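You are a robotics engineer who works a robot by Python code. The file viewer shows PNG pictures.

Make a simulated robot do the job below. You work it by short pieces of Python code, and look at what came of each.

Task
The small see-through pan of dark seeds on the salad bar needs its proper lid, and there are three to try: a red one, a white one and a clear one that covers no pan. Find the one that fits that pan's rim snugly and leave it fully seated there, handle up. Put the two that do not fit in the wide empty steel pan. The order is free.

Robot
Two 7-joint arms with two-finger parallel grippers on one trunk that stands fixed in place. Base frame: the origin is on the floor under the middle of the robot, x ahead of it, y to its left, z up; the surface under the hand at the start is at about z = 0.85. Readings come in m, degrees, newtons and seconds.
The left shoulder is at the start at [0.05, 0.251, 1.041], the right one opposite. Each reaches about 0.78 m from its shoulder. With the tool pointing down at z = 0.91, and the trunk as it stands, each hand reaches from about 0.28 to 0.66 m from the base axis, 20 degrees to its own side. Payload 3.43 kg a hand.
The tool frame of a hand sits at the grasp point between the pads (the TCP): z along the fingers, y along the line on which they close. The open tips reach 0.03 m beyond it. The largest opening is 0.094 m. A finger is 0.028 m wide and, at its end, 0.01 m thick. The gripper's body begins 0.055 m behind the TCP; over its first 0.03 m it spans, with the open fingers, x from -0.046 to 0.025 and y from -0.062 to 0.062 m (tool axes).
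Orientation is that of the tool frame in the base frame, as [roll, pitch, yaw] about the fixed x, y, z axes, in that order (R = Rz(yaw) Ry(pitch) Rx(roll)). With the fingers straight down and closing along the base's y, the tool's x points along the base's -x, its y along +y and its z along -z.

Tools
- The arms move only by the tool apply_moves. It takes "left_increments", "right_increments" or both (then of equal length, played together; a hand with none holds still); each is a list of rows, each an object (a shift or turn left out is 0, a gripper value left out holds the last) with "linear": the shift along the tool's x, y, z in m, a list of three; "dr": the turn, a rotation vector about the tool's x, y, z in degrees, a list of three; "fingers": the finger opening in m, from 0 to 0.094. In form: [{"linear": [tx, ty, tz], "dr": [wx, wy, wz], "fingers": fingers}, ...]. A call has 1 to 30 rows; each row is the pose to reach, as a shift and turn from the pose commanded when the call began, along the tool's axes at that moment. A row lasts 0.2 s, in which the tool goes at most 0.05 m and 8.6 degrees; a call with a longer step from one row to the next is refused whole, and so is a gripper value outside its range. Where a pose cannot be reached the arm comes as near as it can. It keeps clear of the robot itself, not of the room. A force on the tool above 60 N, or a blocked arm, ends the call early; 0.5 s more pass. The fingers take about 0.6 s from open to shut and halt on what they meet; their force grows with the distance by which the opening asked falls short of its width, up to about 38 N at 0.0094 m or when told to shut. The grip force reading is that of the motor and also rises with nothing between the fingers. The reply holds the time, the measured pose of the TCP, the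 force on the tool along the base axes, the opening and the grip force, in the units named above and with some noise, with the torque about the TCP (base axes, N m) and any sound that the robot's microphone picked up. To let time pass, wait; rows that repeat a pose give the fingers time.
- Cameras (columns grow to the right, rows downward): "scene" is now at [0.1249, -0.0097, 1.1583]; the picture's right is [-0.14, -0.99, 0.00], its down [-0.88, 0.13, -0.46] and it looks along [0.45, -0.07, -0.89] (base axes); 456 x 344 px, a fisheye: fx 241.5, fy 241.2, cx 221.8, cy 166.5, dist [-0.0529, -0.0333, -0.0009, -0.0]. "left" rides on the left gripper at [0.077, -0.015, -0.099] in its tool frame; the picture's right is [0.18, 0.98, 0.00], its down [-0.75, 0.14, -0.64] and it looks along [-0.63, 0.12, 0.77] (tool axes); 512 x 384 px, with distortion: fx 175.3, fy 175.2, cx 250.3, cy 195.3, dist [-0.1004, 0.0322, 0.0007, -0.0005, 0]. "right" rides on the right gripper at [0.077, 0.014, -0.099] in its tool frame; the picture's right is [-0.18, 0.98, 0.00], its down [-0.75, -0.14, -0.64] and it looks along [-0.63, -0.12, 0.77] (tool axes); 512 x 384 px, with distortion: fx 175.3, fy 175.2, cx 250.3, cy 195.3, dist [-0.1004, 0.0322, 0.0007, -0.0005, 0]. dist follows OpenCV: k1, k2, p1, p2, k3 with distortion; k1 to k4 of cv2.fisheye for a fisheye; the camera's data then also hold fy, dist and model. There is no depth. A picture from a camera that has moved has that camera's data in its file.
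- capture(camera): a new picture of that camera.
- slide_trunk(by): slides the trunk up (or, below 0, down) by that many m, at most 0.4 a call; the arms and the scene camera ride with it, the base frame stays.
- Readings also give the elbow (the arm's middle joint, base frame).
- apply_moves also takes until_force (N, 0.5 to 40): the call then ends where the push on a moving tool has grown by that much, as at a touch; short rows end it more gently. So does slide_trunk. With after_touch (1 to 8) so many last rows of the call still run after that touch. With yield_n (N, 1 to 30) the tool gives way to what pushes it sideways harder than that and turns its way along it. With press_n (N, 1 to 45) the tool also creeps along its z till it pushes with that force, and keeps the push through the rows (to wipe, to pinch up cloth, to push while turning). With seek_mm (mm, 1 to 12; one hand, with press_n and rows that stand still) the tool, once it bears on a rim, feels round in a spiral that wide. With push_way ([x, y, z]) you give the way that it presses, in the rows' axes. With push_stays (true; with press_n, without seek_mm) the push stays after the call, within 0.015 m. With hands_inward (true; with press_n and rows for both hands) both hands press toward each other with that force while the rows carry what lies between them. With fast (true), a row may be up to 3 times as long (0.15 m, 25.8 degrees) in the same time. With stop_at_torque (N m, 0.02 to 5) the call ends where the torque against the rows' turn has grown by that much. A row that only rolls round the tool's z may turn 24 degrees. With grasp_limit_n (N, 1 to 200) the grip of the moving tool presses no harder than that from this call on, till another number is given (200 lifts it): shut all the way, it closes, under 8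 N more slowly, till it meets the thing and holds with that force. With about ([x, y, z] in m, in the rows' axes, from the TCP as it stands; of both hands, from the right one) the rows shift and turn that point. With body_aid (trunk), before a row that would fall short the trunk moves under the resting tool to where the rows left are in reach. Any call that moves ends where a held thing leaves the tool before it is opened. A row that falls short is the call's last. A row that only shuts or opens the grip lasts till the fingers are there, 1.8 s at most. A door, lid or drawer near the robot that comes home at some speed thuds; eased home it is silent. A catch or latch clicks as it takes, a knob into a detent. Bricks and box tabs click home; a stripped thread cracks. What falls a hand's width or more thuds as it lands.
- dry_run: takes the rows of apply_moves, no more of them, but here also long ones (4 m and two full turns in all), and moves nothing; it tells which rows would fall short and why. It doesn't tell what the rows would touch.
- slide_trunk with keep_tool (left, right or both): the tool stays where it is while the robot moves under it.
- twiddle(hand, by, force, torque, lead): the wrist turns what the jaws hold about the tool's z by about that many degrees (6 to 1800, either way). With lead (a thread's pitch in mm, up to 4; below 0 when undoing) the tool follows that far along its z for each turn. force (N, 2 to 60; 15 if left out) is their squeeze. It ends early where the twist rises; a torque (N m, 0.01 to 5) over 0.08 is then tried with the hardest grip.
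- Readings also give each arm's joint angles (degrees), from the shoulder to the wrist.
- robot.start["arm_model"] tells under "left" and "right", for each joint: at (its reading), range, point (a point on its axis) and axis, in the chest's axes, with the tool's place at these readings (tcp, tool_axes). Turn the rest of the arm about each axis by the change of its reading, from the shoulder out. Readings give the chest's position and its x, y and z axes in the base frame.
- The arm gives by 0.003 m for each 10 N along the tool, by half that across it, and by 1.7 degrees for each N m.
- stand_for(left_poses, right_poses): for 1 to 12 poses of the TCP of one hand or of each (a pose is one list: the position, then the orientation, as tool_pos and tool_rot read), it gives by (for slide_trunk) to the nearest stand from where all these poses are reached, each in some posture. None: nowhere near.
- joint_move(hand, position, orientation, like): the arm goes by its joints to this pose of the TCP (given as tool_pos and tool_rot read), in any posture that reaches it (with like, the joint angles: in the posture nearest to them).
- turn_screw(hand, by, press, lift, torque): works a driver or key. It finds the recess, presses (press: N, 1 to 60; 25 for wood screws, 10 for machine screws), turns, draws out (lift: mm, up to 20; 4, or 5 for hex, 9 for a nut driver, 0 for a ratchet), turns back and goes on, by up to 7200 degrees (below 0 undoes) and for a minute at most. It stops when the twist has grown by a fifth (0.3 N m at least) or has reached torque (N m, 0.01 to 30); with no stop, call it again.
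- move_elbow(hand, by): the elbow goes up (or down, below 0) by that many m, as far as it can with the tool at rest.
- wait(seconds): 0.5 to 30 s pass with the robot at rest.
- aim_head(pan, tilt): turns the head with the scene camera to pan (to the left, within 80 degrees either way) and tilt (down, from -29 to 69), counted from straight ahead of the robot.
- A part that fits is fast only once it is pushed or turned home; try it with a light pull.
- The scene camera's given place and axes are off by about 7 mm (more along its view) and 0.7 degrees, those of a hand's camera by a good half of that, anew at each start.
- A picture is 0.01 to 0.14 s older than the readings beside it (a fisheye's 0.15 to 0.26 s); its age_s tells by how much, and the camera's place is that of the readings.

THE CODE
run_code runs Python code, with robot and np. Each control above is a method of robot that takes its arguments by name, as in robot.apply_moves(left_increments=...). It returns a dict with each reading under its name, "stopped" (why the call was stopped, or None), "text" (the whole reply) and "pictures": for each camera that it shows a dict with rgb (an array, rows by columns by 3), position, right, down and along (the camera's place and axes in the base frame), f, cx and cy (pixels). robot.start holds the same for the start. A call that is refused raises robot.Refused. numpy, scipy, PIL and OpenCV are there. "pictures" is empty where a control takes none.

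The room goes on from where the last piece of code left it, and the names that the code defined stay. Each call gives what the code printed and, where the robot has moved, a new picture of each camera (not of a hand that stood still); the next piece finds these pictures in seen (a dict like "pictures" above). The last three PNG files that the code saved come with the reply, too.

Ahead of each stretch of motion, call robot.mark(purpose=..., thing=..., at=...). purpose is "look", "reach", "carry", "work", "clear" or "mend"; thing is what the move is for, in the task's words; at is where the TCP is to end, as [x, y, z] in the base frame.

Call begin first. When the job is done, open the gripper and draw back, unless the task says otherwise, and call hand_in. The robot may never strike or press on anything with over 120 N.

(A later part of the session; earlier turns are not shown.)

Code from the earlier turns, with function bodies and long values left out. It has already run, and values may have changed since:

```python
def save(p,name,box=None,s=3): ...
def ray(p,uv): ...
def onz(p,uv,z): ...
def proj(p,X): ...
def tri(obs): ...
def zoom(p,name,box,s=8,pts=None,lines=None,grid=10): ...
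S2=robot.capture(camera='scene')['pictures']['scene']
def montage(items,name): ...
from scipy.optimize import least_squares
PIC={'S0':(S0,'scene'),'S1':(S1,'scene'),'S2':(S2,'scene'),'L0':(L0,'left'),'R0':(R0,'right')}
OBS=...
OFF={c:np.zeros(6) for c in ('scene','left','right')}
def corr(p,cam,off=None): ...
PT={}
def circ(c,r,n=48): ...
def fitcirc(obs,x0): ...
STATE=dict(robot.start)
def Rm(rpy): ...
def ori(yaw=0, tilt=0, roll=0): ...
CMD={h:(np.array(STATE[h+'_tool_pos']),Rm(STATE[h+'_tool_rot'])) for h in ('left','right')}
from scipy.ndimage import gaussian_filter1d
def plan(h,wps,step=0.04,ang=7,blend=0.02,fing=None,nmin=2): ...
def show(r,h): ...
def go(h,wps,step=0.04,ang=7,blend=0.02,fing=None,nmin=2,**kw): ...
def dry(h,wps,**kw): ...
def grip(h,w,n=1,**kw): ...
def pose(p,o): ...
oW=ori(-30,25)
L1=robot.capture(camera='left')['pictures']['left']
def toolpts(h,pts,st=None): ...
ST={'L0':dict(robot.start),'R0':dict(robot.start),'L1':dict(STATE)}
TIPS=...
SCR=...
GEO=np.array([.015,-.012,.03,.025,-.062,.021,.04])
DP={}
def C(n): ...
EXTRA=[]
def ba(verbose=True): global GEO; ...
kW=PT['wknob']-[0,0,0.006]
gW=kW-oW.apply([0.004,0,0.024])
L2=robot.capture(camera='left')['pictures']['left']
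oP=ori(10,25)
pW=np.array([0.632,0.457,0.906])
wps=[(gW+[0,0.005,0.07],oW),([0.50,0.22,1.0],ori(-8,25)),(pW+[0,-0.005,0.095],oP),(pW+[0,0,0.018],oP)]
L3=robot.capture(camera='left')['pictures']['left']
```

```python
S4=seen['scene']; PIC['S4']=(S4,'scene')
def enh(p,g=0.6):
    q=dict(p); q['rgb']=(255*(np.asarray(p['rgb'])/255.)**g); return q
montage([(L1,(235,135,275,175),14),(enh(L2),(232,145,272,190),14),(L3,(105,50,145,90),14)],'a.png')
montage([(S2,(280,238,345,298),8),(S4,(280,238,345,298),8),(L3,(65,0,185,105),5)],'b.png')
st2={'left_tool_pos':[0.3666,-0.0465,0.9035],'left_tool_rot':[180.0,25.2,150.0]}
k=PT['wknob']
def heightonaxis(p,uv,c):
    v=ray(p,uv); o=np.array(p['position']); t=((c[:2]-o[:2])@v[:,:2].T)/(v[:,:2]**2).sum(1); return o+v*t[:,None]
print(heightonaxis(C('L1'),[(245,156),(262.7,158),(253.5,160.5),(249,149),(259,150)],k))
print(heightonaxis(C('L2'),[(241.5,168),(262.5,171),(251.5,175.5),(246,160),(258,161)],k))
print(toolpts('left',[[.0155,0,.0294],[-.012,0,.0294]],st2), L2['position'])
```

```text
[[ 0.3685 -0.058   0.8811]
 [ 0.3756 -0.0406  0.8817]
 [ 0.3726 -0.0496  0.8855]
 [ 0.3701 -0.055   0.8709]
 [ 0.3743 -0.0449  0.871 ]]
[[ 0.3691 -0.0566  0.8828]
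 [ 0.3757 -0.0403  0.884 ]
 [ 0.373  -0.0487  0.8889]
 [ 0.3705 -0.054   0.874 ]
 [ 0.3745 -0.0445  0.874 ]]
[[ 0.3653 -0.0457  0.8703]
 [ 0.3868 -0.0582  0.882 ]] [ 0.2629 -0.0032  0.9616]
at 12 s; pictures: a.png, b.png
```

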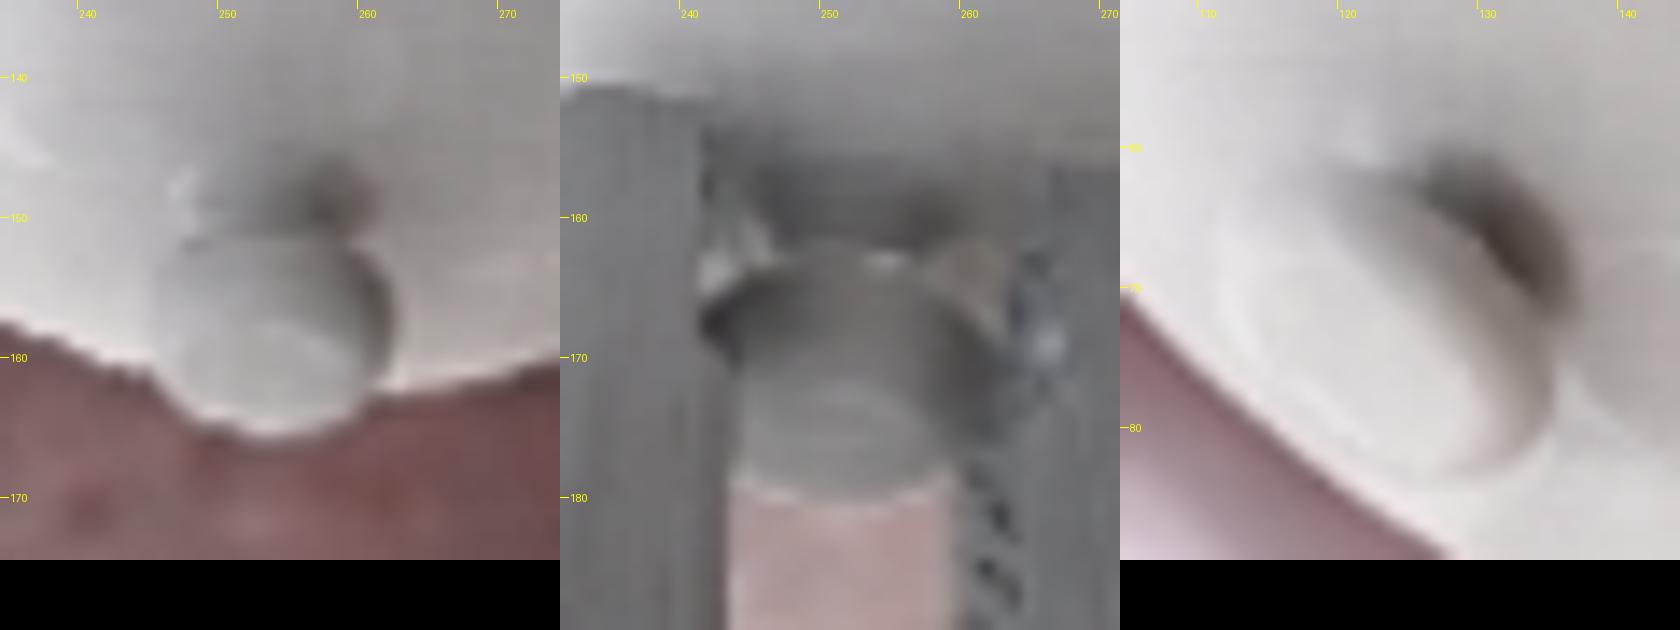

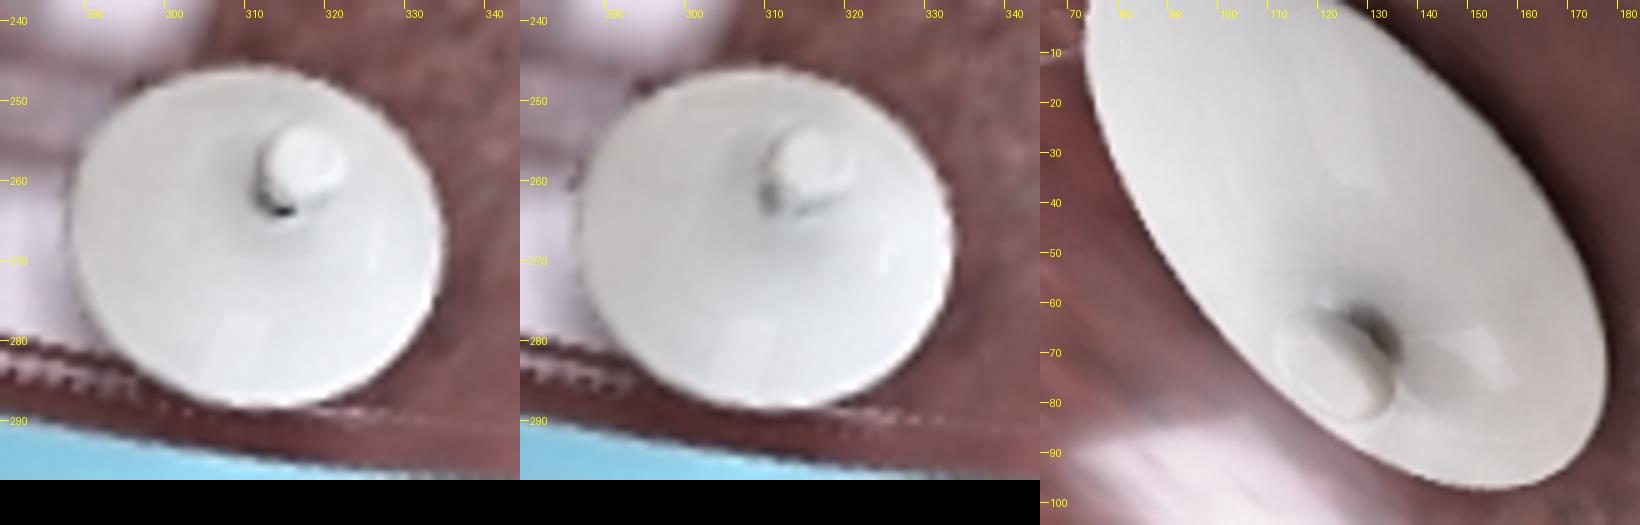

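```python
from scipy.ndimage import map_coordinates
def edgepts(n,c,r,angs,half=6):
    p=C(n); g=np.asarray(p['rgb'])[:,:,1].astype(float); out=[]
    for a in np.radians(angs):
        e=np.array([np.cos(a),np.sin(a),0]); t_=np.array([-e[1],e[0],0])
        u=proj(p,[c+r*e,c+r*e+1e-4*t_,c+(r+1e-3)*e]); tg=u[1]-u[0]; nn=np.array([tg[1],-tg[0]]); nn/=np.linalg.norm(nn)
        if nn@(u[2]-u[0])<0: nn=-nn
        s=np.arange(-half,half,.2); q=u[0]+s[:,None]*nn
        if q.min()<1: continue
        v=np.gradient(gaussian_filter1d(map_coordinates(g,[q[:,1],q[:,0]],order=1),3)); out.append(q[np.argmin(v)])
    return np.array(out)
c0=np.array([k[0],k[1],.856])
E={n:edgepts(n,c0,.043,a) for n,a in {'L0':range(0,360,10),'R0':range(0,360,10),'S2':range(0,360,10),'L1':range(30,270,10),'L2':range(40,260,10),'L3':range(0,360,10),'S4':range(0,360,10)}.items()}
x,e=fitcirc({n:E[n] for n in ('L0','R0','S2','L1')},[*c0,.043]); print(x,e)
print('after',fitcirc({n:E[n] for n in ('L3','S4')},[*c0,.043]))
for n in E:
    s=least_squares(lambda y:np.linalg.norm(onz(C(n),E[n],y[2])[:,:2]-y[:2],axis=1)-x[3],c0,loss='soft_l1',f_scale=.0005); print(n,s.x,np.abs(s.fun).mean(),PIC[n][0]['age_s'])
print(tri([(C('L3'),(121.5,75.5)),(C('S4'),(316.3,257.5))]))
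zoom(C('L2'),'a.png',(20,90,320,230),5,pts=[PT[n] for n in ('cNL','cNR','cFL','cFR','iNL','iFL','wknob')],lines=[circ(x[:3],x[3])])
```

```text
[ 0.3728 -0.0495  0.8561  0.0434] 0.004345293980670101
after (array([ 0.3731, -0.0482,  0.8541,  0.0437]), np.float64(0.00202704196394346))
L0 [ 0.3732 -0.0502  0.8547] 0.0001846850034963853 0.034
R0 [ 0.3738 -0.049   0.8561] 0.00028317248599661095 0.038
S2 [ 0.3722 -0.0503  0.8554] 0.00043538671968268726 0.217
L1 [ 0.3725 -0.0491  0.8562] 0.0007606570193423486 0.037
L2 [ 0.3758 -0.0501  0.8568] 0.00039217710828444755 0.021
L3 [ 0.3742 -0.0477  0.8556] 0.0001470035785273431 0.049
S4 [ 0.3714 -0.0474  0.8551] 0.0004888332805517998 0.218
(array([ 0.3731, -0.048 ,  0.8842]), [array([-0.1, -1.9]), array([ 0.5, -0.8])])
at 12 s; pictures: a.png
```

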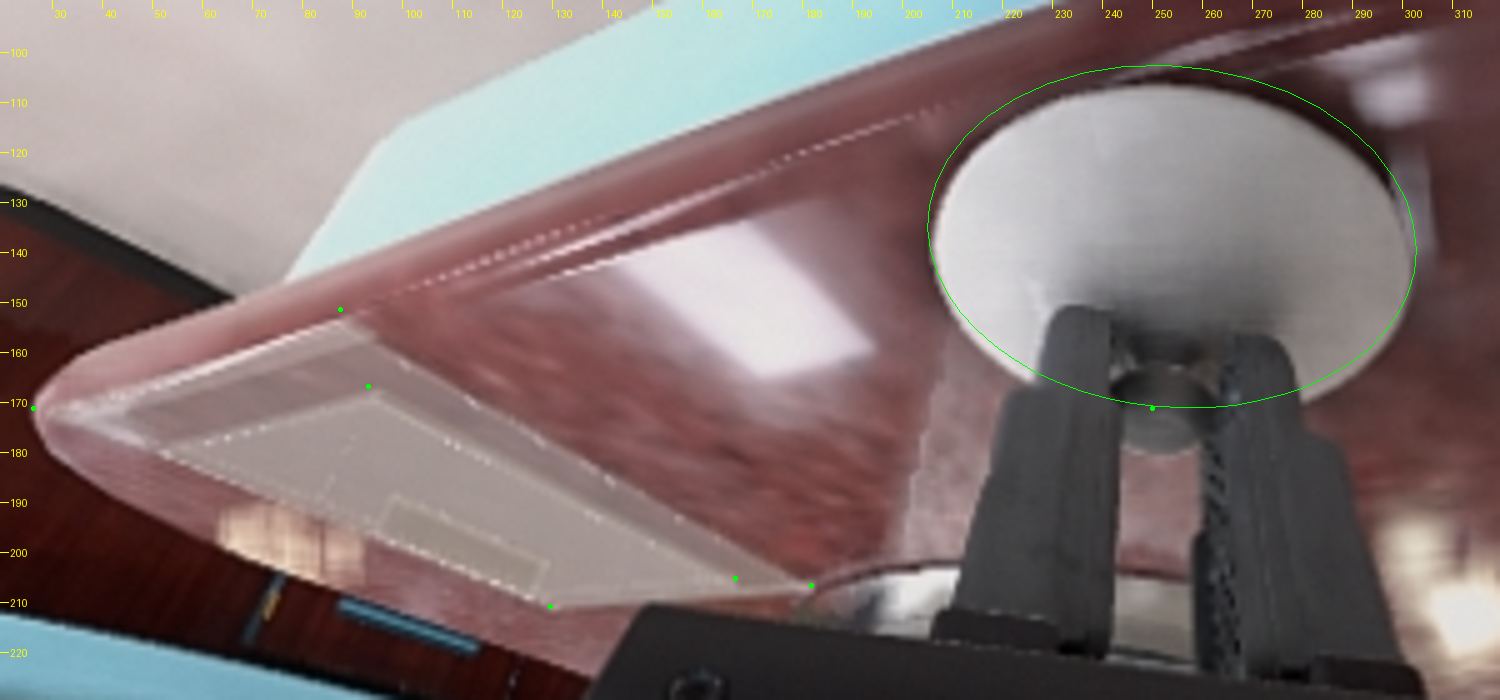

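```python
for t in (5,8,11,14):
    print(t,robot.stand_for(left_poses=[pose([0.62,0.45,0.905],ori(19,t))])['text'],robot.stand_for(left_poses=[pose([0.615,0.445,0.99],ori(19,t))])['text'],robot.stand_for(left_poses=[pose([0.62,0.35,0.905],ori(10,t))])['text'])
oW=ori(-25,0); kW=np.array([0.3737,-0.0481,0.881])
gW=kW-oW.apply([0.0015,0,0.0198])
robot.mark(purpose='mend',thing='the white lid',at=gW.tolist())
r=go('left',[(gW+[0.005,0.012,0.055],oW),(gW+[0,0,0.025],oW)],fing=(0.04,0))
L4=robot.capture(camera='left')['pictures']['left']; PIC['L4']=(L4,'left'); ST['L4']=dict(STATE)
def lidfit(n,c0,rad,angs):
    e=edgepts(n,np.array(c0),rad,angs)
    s=least_squares(lambda y:np.linalg.norm(onz(C(n),e,y[2])[:,:2]-y[:2],axis=1)-rad,c0,loss='cauchy',f_scale=.0005); print(n,s.x,np.median(np.abs(s.fun))); return s.x
c=lidfit('L4',[kW[0],kW[1],.856],.0434,range(0,360,10))
zoom(C('L4'),'a.png',(180,80,330,220),7,lines=[circ(kW,.0095),circ(c,.0434)])
```

```text
5 by: None by: None by: None
8 by: None by: None by: 0.0
11 by: None by: None by: 0.0
14 by: None by: 0.1 by: 0.0
t 13.4 stopped None {'tool_pos': [0.378, -0.0504, 0.9251], 'tool_rot': [-180.0, 0.1, 155.0], 'force': [0.6, 0.4, -1.2], 'moment': [-0.03, 0.0, 0.01], 'grip_width': 0.0401, 'grasp_force': 0.2, 'joint angles': [112.2, 0.2, -100.5, 87.8, -67.2, 81.2, -121.3], 'elbow': [0.329, 0.2378, 1.1507]}
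  > left joints allow a turn about the tool's z of: [50.0, -230.0]
L4 [ 0.3736 -0.0454  0.8557] 0.00014704532999781916
at 13 s; pictures: scene, left, a.png
```

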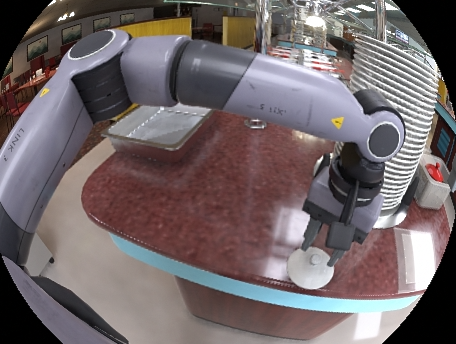

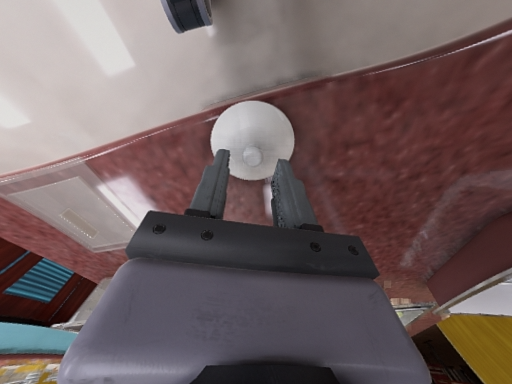

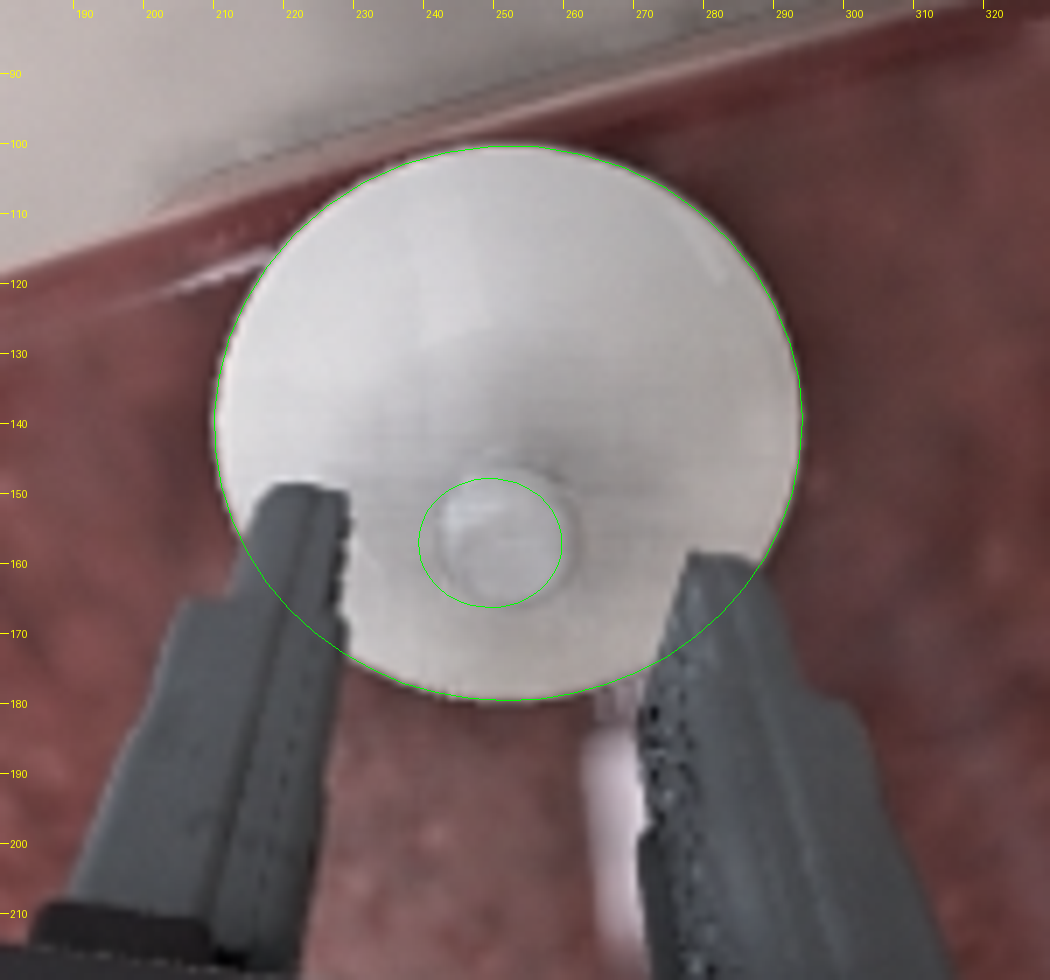

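```python
r=robot.capture(camera='left'); PIC['L4']=(r['pictures']['left'],'left'); print(r['text'])
c=lidfit('L4',[kW[0],kW[1],.856],.0434,range(0,360,10))
gW=np.array([c[0],c[1],0.881])-oW.apply([0.0015,0,0.0198]); print(gW)
robot.mark(purpose='mend',thing='the white lid',at=gW.tolist())
r=go('left',[(gW,oW)],step=0.02,until_force=4)
r=grip('left',0.0,grasp_limit_n=200)
L5=robot.capture(camera='left')['pictures']['left']; PIC['L5']=(L5,'left'); ST['L5']=dict(STATE)
S5=robot.capture(camera='scene')['pictures']['scene']
montage([(enh(L5),(200,100,310,220),7),(S5,(280,220,345,298),10)],'a.png')
```

```text
taken
L4 [ 0.3736 -0.0454  0.8556] 0.0001367895173833393
[ 0.375  -0.046   0.9008]
t 14.8 stopped None {'tool_pos': [0.3751, -0.0457, 0.9008], 'tool_rot': [-180.0, 0.2, 155.0], 'force': [-0.6, -0.2, 1.6], 'moment': [-0.06, 0.01, 0.0], 'grip_width': 0.0401, 'grasp_force': 0.1, 'joint angles': [110.0, 0.7, -102.4, 90.1, -69.7, 78.5, -119.9], 'elbow': [0.3321, 0.2344, 1.1389]}
  > left joints allow a turn about the tool's z of: [50.0, -220.0]
t 15.6 stopped None {'tool_pos': [0.3744, -0.0459, 0.9035], 'tool_rot': [-179.9, 0.3, 154.9], 'force': [0.3, 2.1, 9.6], 'mean force': [-0.43, 0.95, 6.12], 'moment': [-0.04, 0.0, -0.01], 'grip_width': 0.0187, 'grasp_force': 37.7, 'joint angles': [110.3, 0.9, -102.1, 90.1, -69.6, 78.7, -120.0], 'elbow': [0.3342, 0.2364, 1.1426]}
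  > left joints allow a turn about the tool's z of: [50.0, -220.0]
at 16 s; pictures: scene, left, a.png
```

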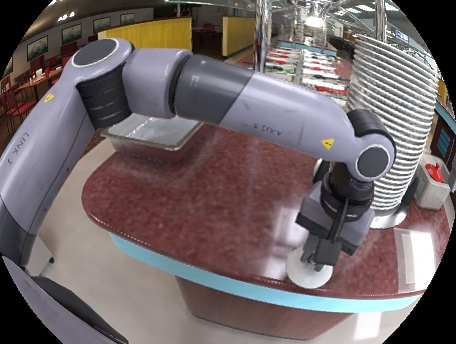

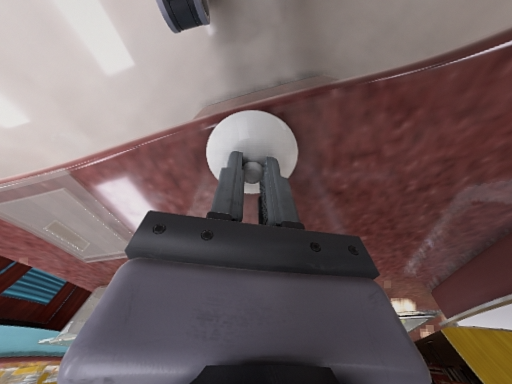

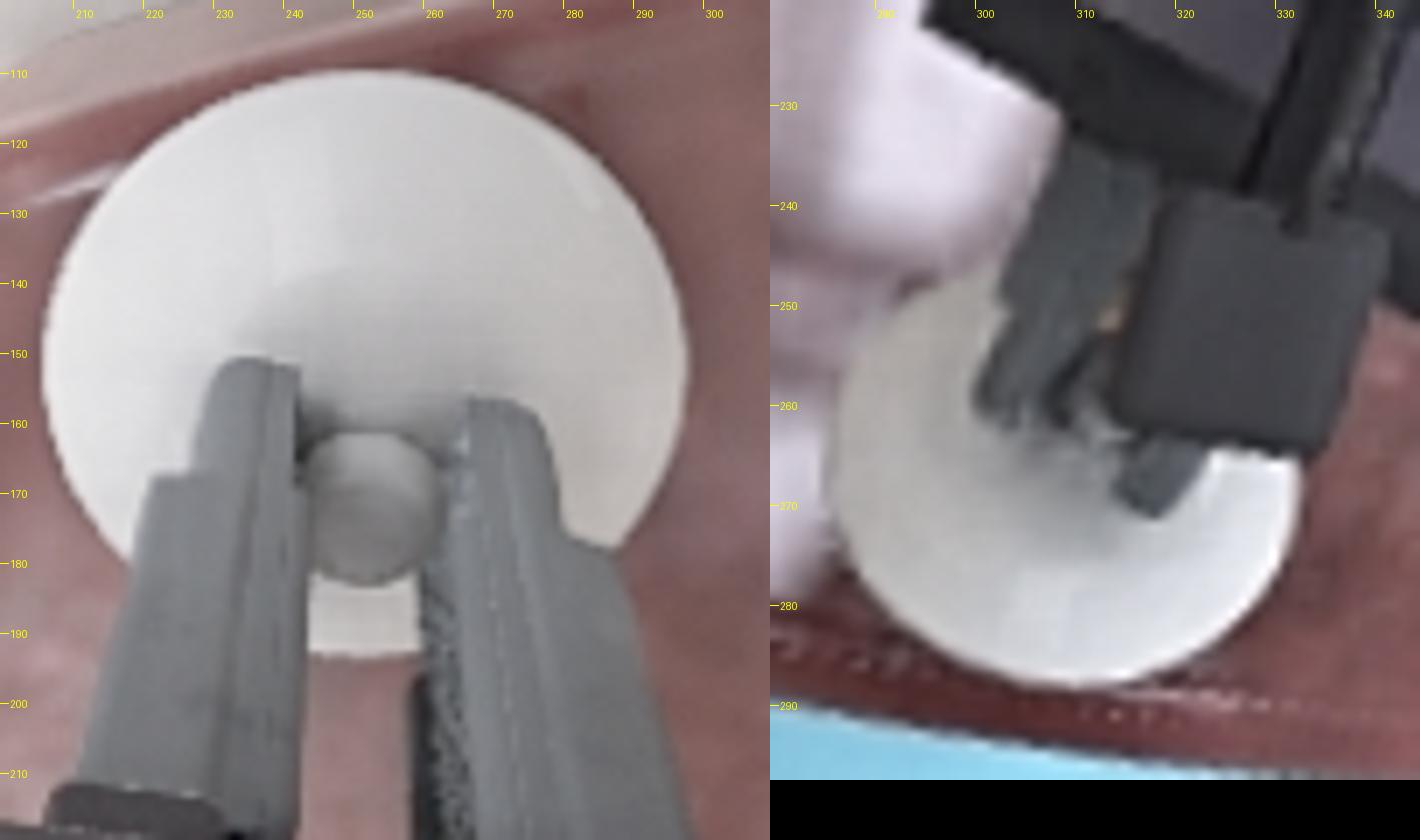

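```python
robot.mark(purpose='carry',thing='the white lid',at=(gW+[0,0,0.025]).tolist())
r=go('left',[(gW+[0,0,0.025],oW)],step=0.008)
L6=robot.capture(camera='left')['pictures']['left']; PIC['L6']=(L6,'left'); ST['L6']=dict(STATE)
S6=robot.capture(camera='scene')['pictures']['scene']
montage([(enh(L6),(200,100,310,220),7),(S6,(280,220,345,298),10)],'a.png')
```

```text
t 17.0 stopped None {'tool_pos': [0.3739, -0.0453, 0.9247], 'tool_rot': [-179.9, 0.2, 155.0], 'force': [0.3, 0.5, -0.7], 'moment': [0.0, 0.02, 0.0], 'grip_width': 0.0187, 'grasp_force': 38.1, 'joint angles': [112.0, 1.2, -100.1, 89.3, -67.7, 81.3, -120.6], 'elbow': [0.3275, 0.2372, 1.1524]}
  > left joints allow a turn about the tool's z of: [50.0, -240.0]
at 17 s; pictures: scene, left, a.png
```

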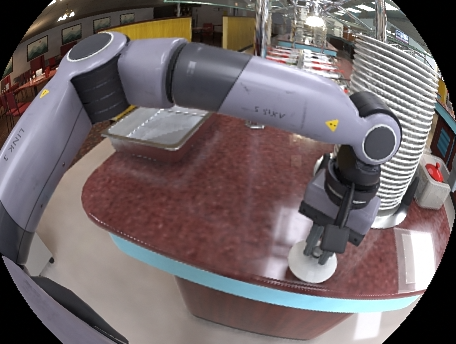

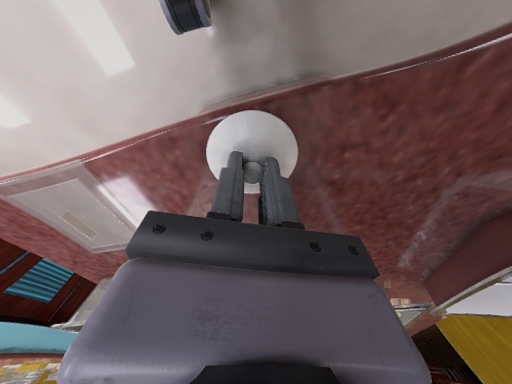

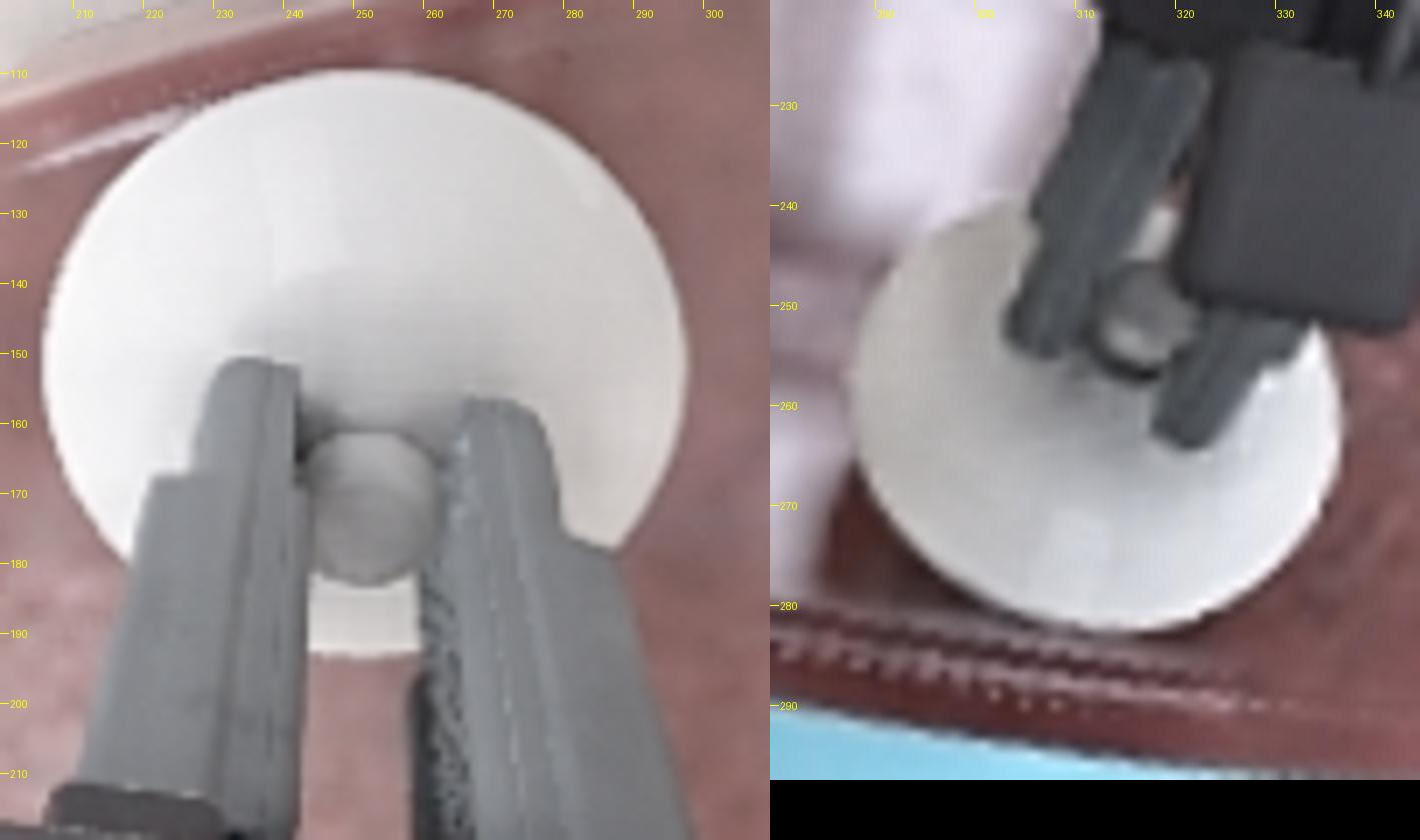

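```python
for t in (12,15,18):
    oP=ori(15,t); pW=np.array([0.603,0.442,0.912])
    wps=[(gW+[0.01,0.02,0.05],oW),([0.47,0.2,0.965],ori(-5,5)),([0.52,0.36,0.995],ori(10,14)),(pW+[-0.004,-0.002,0.08],ori(15,t+3)),(pW+[0,0,0.012],oP)]
    dry('left',wps)
```

```text
18 every row is in reach
18 every row is in reach
18 every row is in reach
at 17 s; pictures: scene
```

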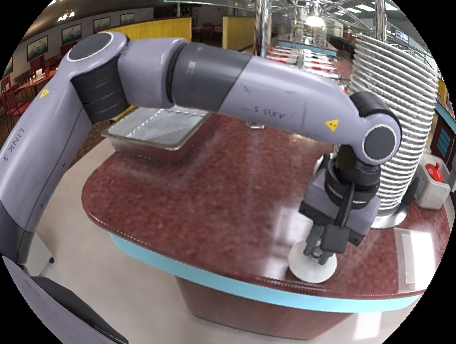

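```python
t=12; oP=ori(15,t); pW=np.array([0.607,0.442,0.912])
wps=[(gW+[0.01,0.02,0.05],oW),([0.46,0.19,0.975],ori(-5,5)),([0.545,0.35,1.005],ori(10,14)),(pW+[0,0,0.09],ori(15,t+4)),(pW+[0,0,0.012],oP)]
rows,_,_=plan('left',wps,step=0.035,blend=0.014); txt=robot.dry_run(left_increments=rows)['text']; print(txt)
assert 'every row' in txt
robot.mark(purpose='carry',thing='the white lid',at=pW.tolist())
r=go('left',wps,step=0.035,blend=0.014)
if not r['stopped']:
    r=go('left',[(pW-[0,0,0.012],oP)],step=0.004,until_force=2.5)
L7=robot.capture(camera='left')['pictures']['left']; PIC['L7']=(L7,'left'); ST['L7']=dict(STATE)
zoom(enh(L7),'a.png',(120,60,400,240),4)
```

```text
every row is in reach
t 21.7 stopped None {'tool_pos': [0.6077, 0.4401, 0.9253], 'tool_rot': [179.9, 12.2, -164.9], 'force': [0.1, -0.3, -0.9], 'moment': [0.04, -0.01, 0.05], 'grip_width': 0.0187, 'grasp_force': 38.2, 'joint angles': [104.5, 41.0, -107.3, 46.8, -81.1, 80.4, -160.3], 'elbow': [0.2834, 0.4321, 1.0968]}
  > left joints allow a turn about the tool's z of: [10.0, -330.0]
t 23.3 stopped stopped in row 6 (left hand): the force on the tool changed by as much as was asked; the commanded pose now lies on the row's line, as far along as the tool got {'tool_pos': [0.6077, 0.4405, 0.9133], 'tool_rot': [179.9, 12.2, -165.0], 'force': [0.0, -0.1, -0.1], 'moment': [0.01, 0.0, 0.0], 'grip_width': 0.0187, 'grasp_force': 37.9, 'joint angles': [103.6, 41.8, -107.4, 48.3, -81.4, 79.2, -159.6], 'elbow': [0.2807, 0.4369, 1.093]}
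  > left joints allow a turn about the tool's z of: [10.0, -330.0]
  > stopped in row 6 (left hand): the force on the tool changed by as much as was asked; the commanded pose now lies on the row's line, as far along as the tool got
at 23 s; pictures: scene, left, a.png
```

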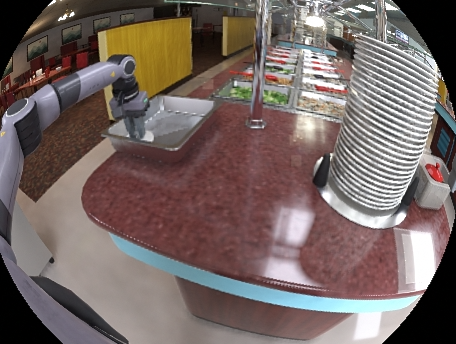

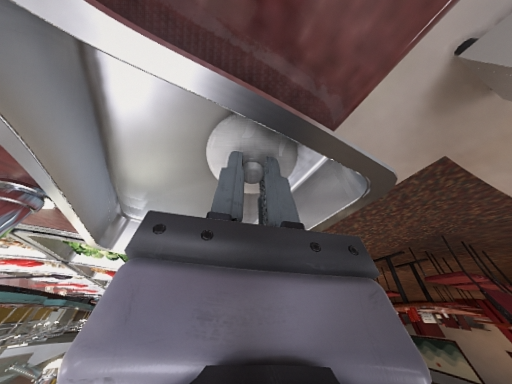

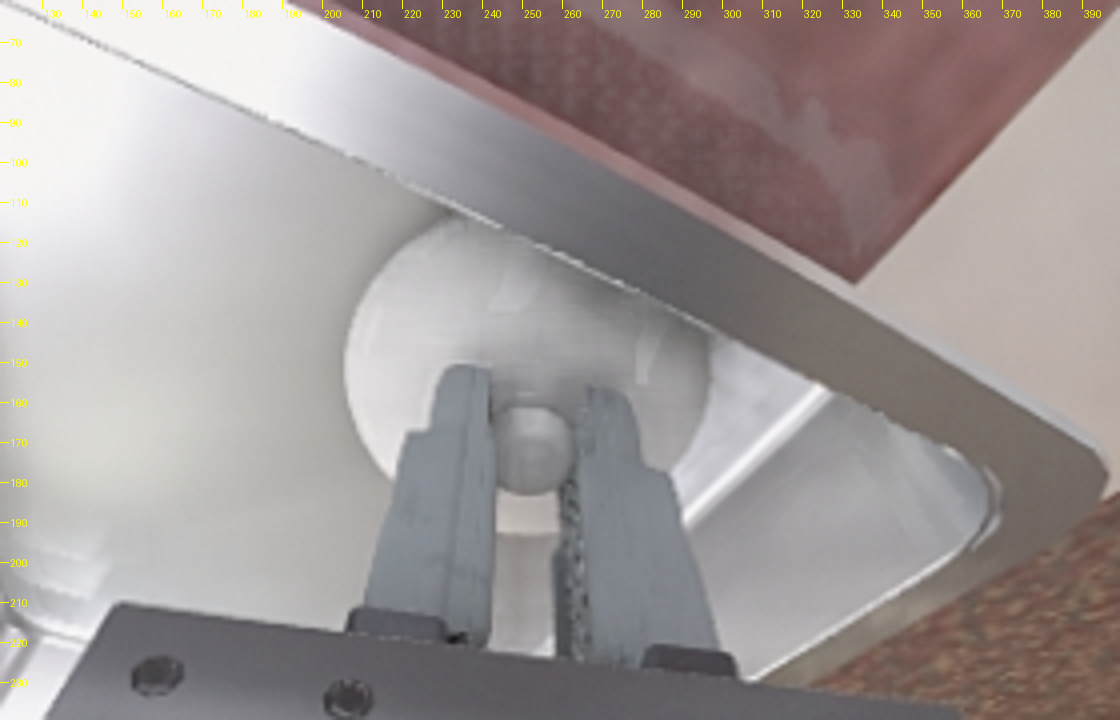

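```python
WAIT=np.array([0.43,0.22,1.01])
robot.mark(purpose='clear',thing='the white lid',at=WAIT.tolist())
r=grip('left',0.044)
p=CMD['left'][0]
r=go('left',[(p+[-0.02,-0.005,0.075],oP),(WAIT,ori(-15,0))])
S7=robot.capture(camera='scene')['pictures']['scene']
zoom(S7,'a.png',(90,80,240,180),7)
for t in (30,33,36,40,45):
    for yaw in (0,-15):
        o=ori(yaw,t); g=np.array([0.668,-0.428,0.956])-o.apply([0.005,0,0.021])
        print(t,yaw,g,robot.stand_for(right_poses=[pose(g,o)])['text'],robot.stand_for(right_poses=[pose(g+[0,0,0.06],o)])['text'])
```

```text
t 24.1 stopped None {'tool_pos': [0.6052, 0.4417, 0.9137], 'tool_rot': [179.9, 12.2, -165.0], 'force': [-0.3, -0.6, 0.2], 'mean force': [-0.16, 0.09, -0.05], 'moment': [0.01, -0.01, 0.0], 'grip_width': 0.0446, 'grasp_force': 0.0, 'joint angles': [103.6, 41.9, -107.4, 48.2, -81.4, 79.2, -159.7], 'elbow': [0.2773, 0.4367, 1.0927]}
  > left joints allow a turn about the tool's z of: [10.0, -330.0]
t 26.7 stopped None {'tool_pos': [0.4305, 0.2225, 1.0129], 'tool_rot': [-179.8, 0.0, 165.0], 'force': [0.7, -0.5, 0.4], 'moment': [0.01, 0.0, 0.01], 'grip_width': 0.0446, 'grasp_force': 0.1, 'joint angles': [119.5, 43.9, -99.3, 98.3, -67.3, 98.2, -140.6], 'elbow': [0.2511, 0.438, 1.1553]}
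  > left joints allow a turn about the tool's z of: [30.0, -330.0]
30 0 [ 0.6618 -0.428   0.9767] by: 0.1 by: 0.1
30 -15 [ 0.662  -0.4264  0.9767] by: 0.1 by: 0.1
33 0 [ 0.6608 -0.428   0.9763] by: 0.1 by: 0.1
33 -15 [ 0.661  -0.4261  0.9763] by: 0.1 by: 0.1
36 0 [ 0.6597 -0.428   0.9759] by: 0.1 by: 0.1
36 -15 [ 0.66   -0.4259  0.9759] by: 0.1 by: 0.1
40 0 [ 0.6583 -0.428   0.9753] by: 0.1 by: 0.1
40 -15 [ 0.6587 -0.4255  0.9753] by: 0.1 by: 0.1
45 0 [ 0.6567 -0.428   0.9744] by: 0.0 by: 0.1
45 -15 [ 0.6571 -0.4251  0.9744] by: 0.0 by: 0.1
at 27 s; pictures: scene, left, a.png
```

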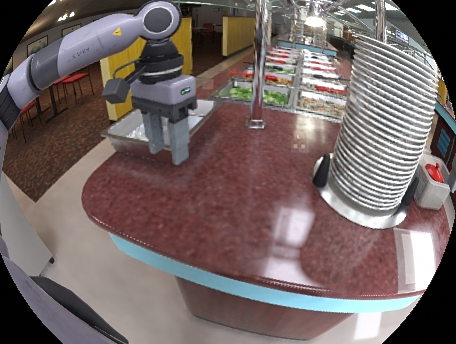

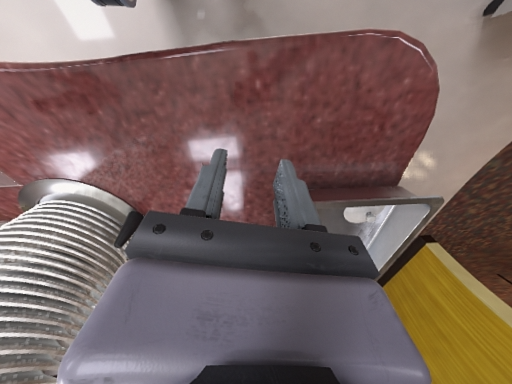

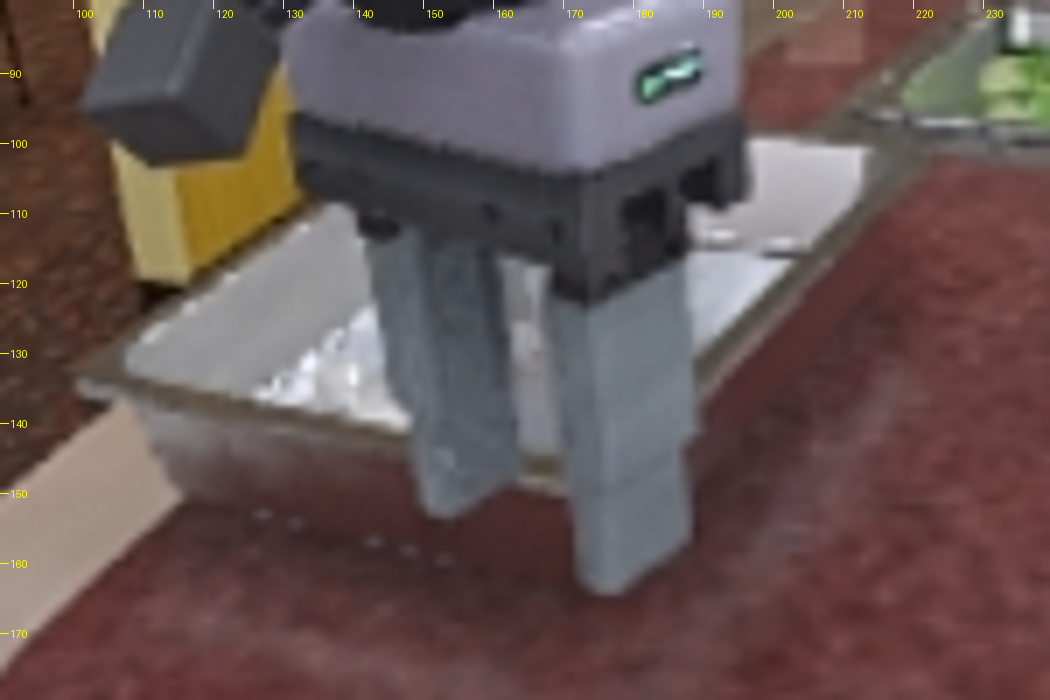

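```python
robot.mark(purpose='reach',thing='the red lid',at=[0.662,-0.427,0.977])
r=robot.slide_trunk(by=0.1)
robot.mark(purpose='look',thing='the see-through pan of dark seeds',at=r['right_tool_pos'])
r=robot.aim_head(pan=-36,tilt=38); STATE.update(r); print(r['text'])
CMD={h:(np.array(STATE[h+'_tool_pos']),Rm(STATE[h+'_tool_rot'])) for h in ('left','right')}
def cap(cam,n,avg=1):
    ps=[robot.capture(camera=cam)['pictures'][cam] for _ in range(avg)]
    p=dict(ps[-1]); p['rgb']=np.mean([q['rgb'] for q in ps],0); PIC[n]=(p,cam); ST[n]=dict(STATE); return p
S8=cap('scene','S8',3); R1=cap('right','R1',3)
zoom(S8,'a.png',(165,75,275,170),11)
zoom(R1,'b.png',(170,40,320,235),6)
```

```text
t: 30.1
left_tool_pos: [0.43, 0.2218, 1.1109]
left_tool_rot: [-179.8, 0.0, 165.1]
left_force: [-0.5, -0.1, 0.4]
left_moment: [0.01, -0.02, -0.01]
left_grip_width: 0.0446
left_grasp_force: 0.0
left_joint angles: [120.3, 43.8, -100.4, 98.3, -66.8, 97.6, -140.9]
left_elbow: [0.2503, 0.4422, 1.2539]
right_tool_pos: [0.3966, -0.2978, 1.1905]
right_tool_rot: [180.0, 0.0, 180.0]
right_force: [0.7, 1.0, 1.1]
right_moment: [-0.02, -0.03, 0.01]
right_grip_width: 0.0942
right_grasp_force: 0.1
right_joint angles: [123.7, 53.2, -89.1, 95.5, -65.6, 115.0, -132.0]
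right_elbow: [0.2118, -0.4813, 1.2522]
trunk travel left (down, up): [-0.358, 0.073]
chest position: [-0.0007, -0.0002, 1.1426]
chest axes: [[1.0, 0.0, 0.0], [0.0, 1.0, 0.0], [0.0, 0.0, 1.0]]
head pan, tilt: [-35.9, 38.0]
at 30 s; pictures: scene, right, left, a.png, b.png
```

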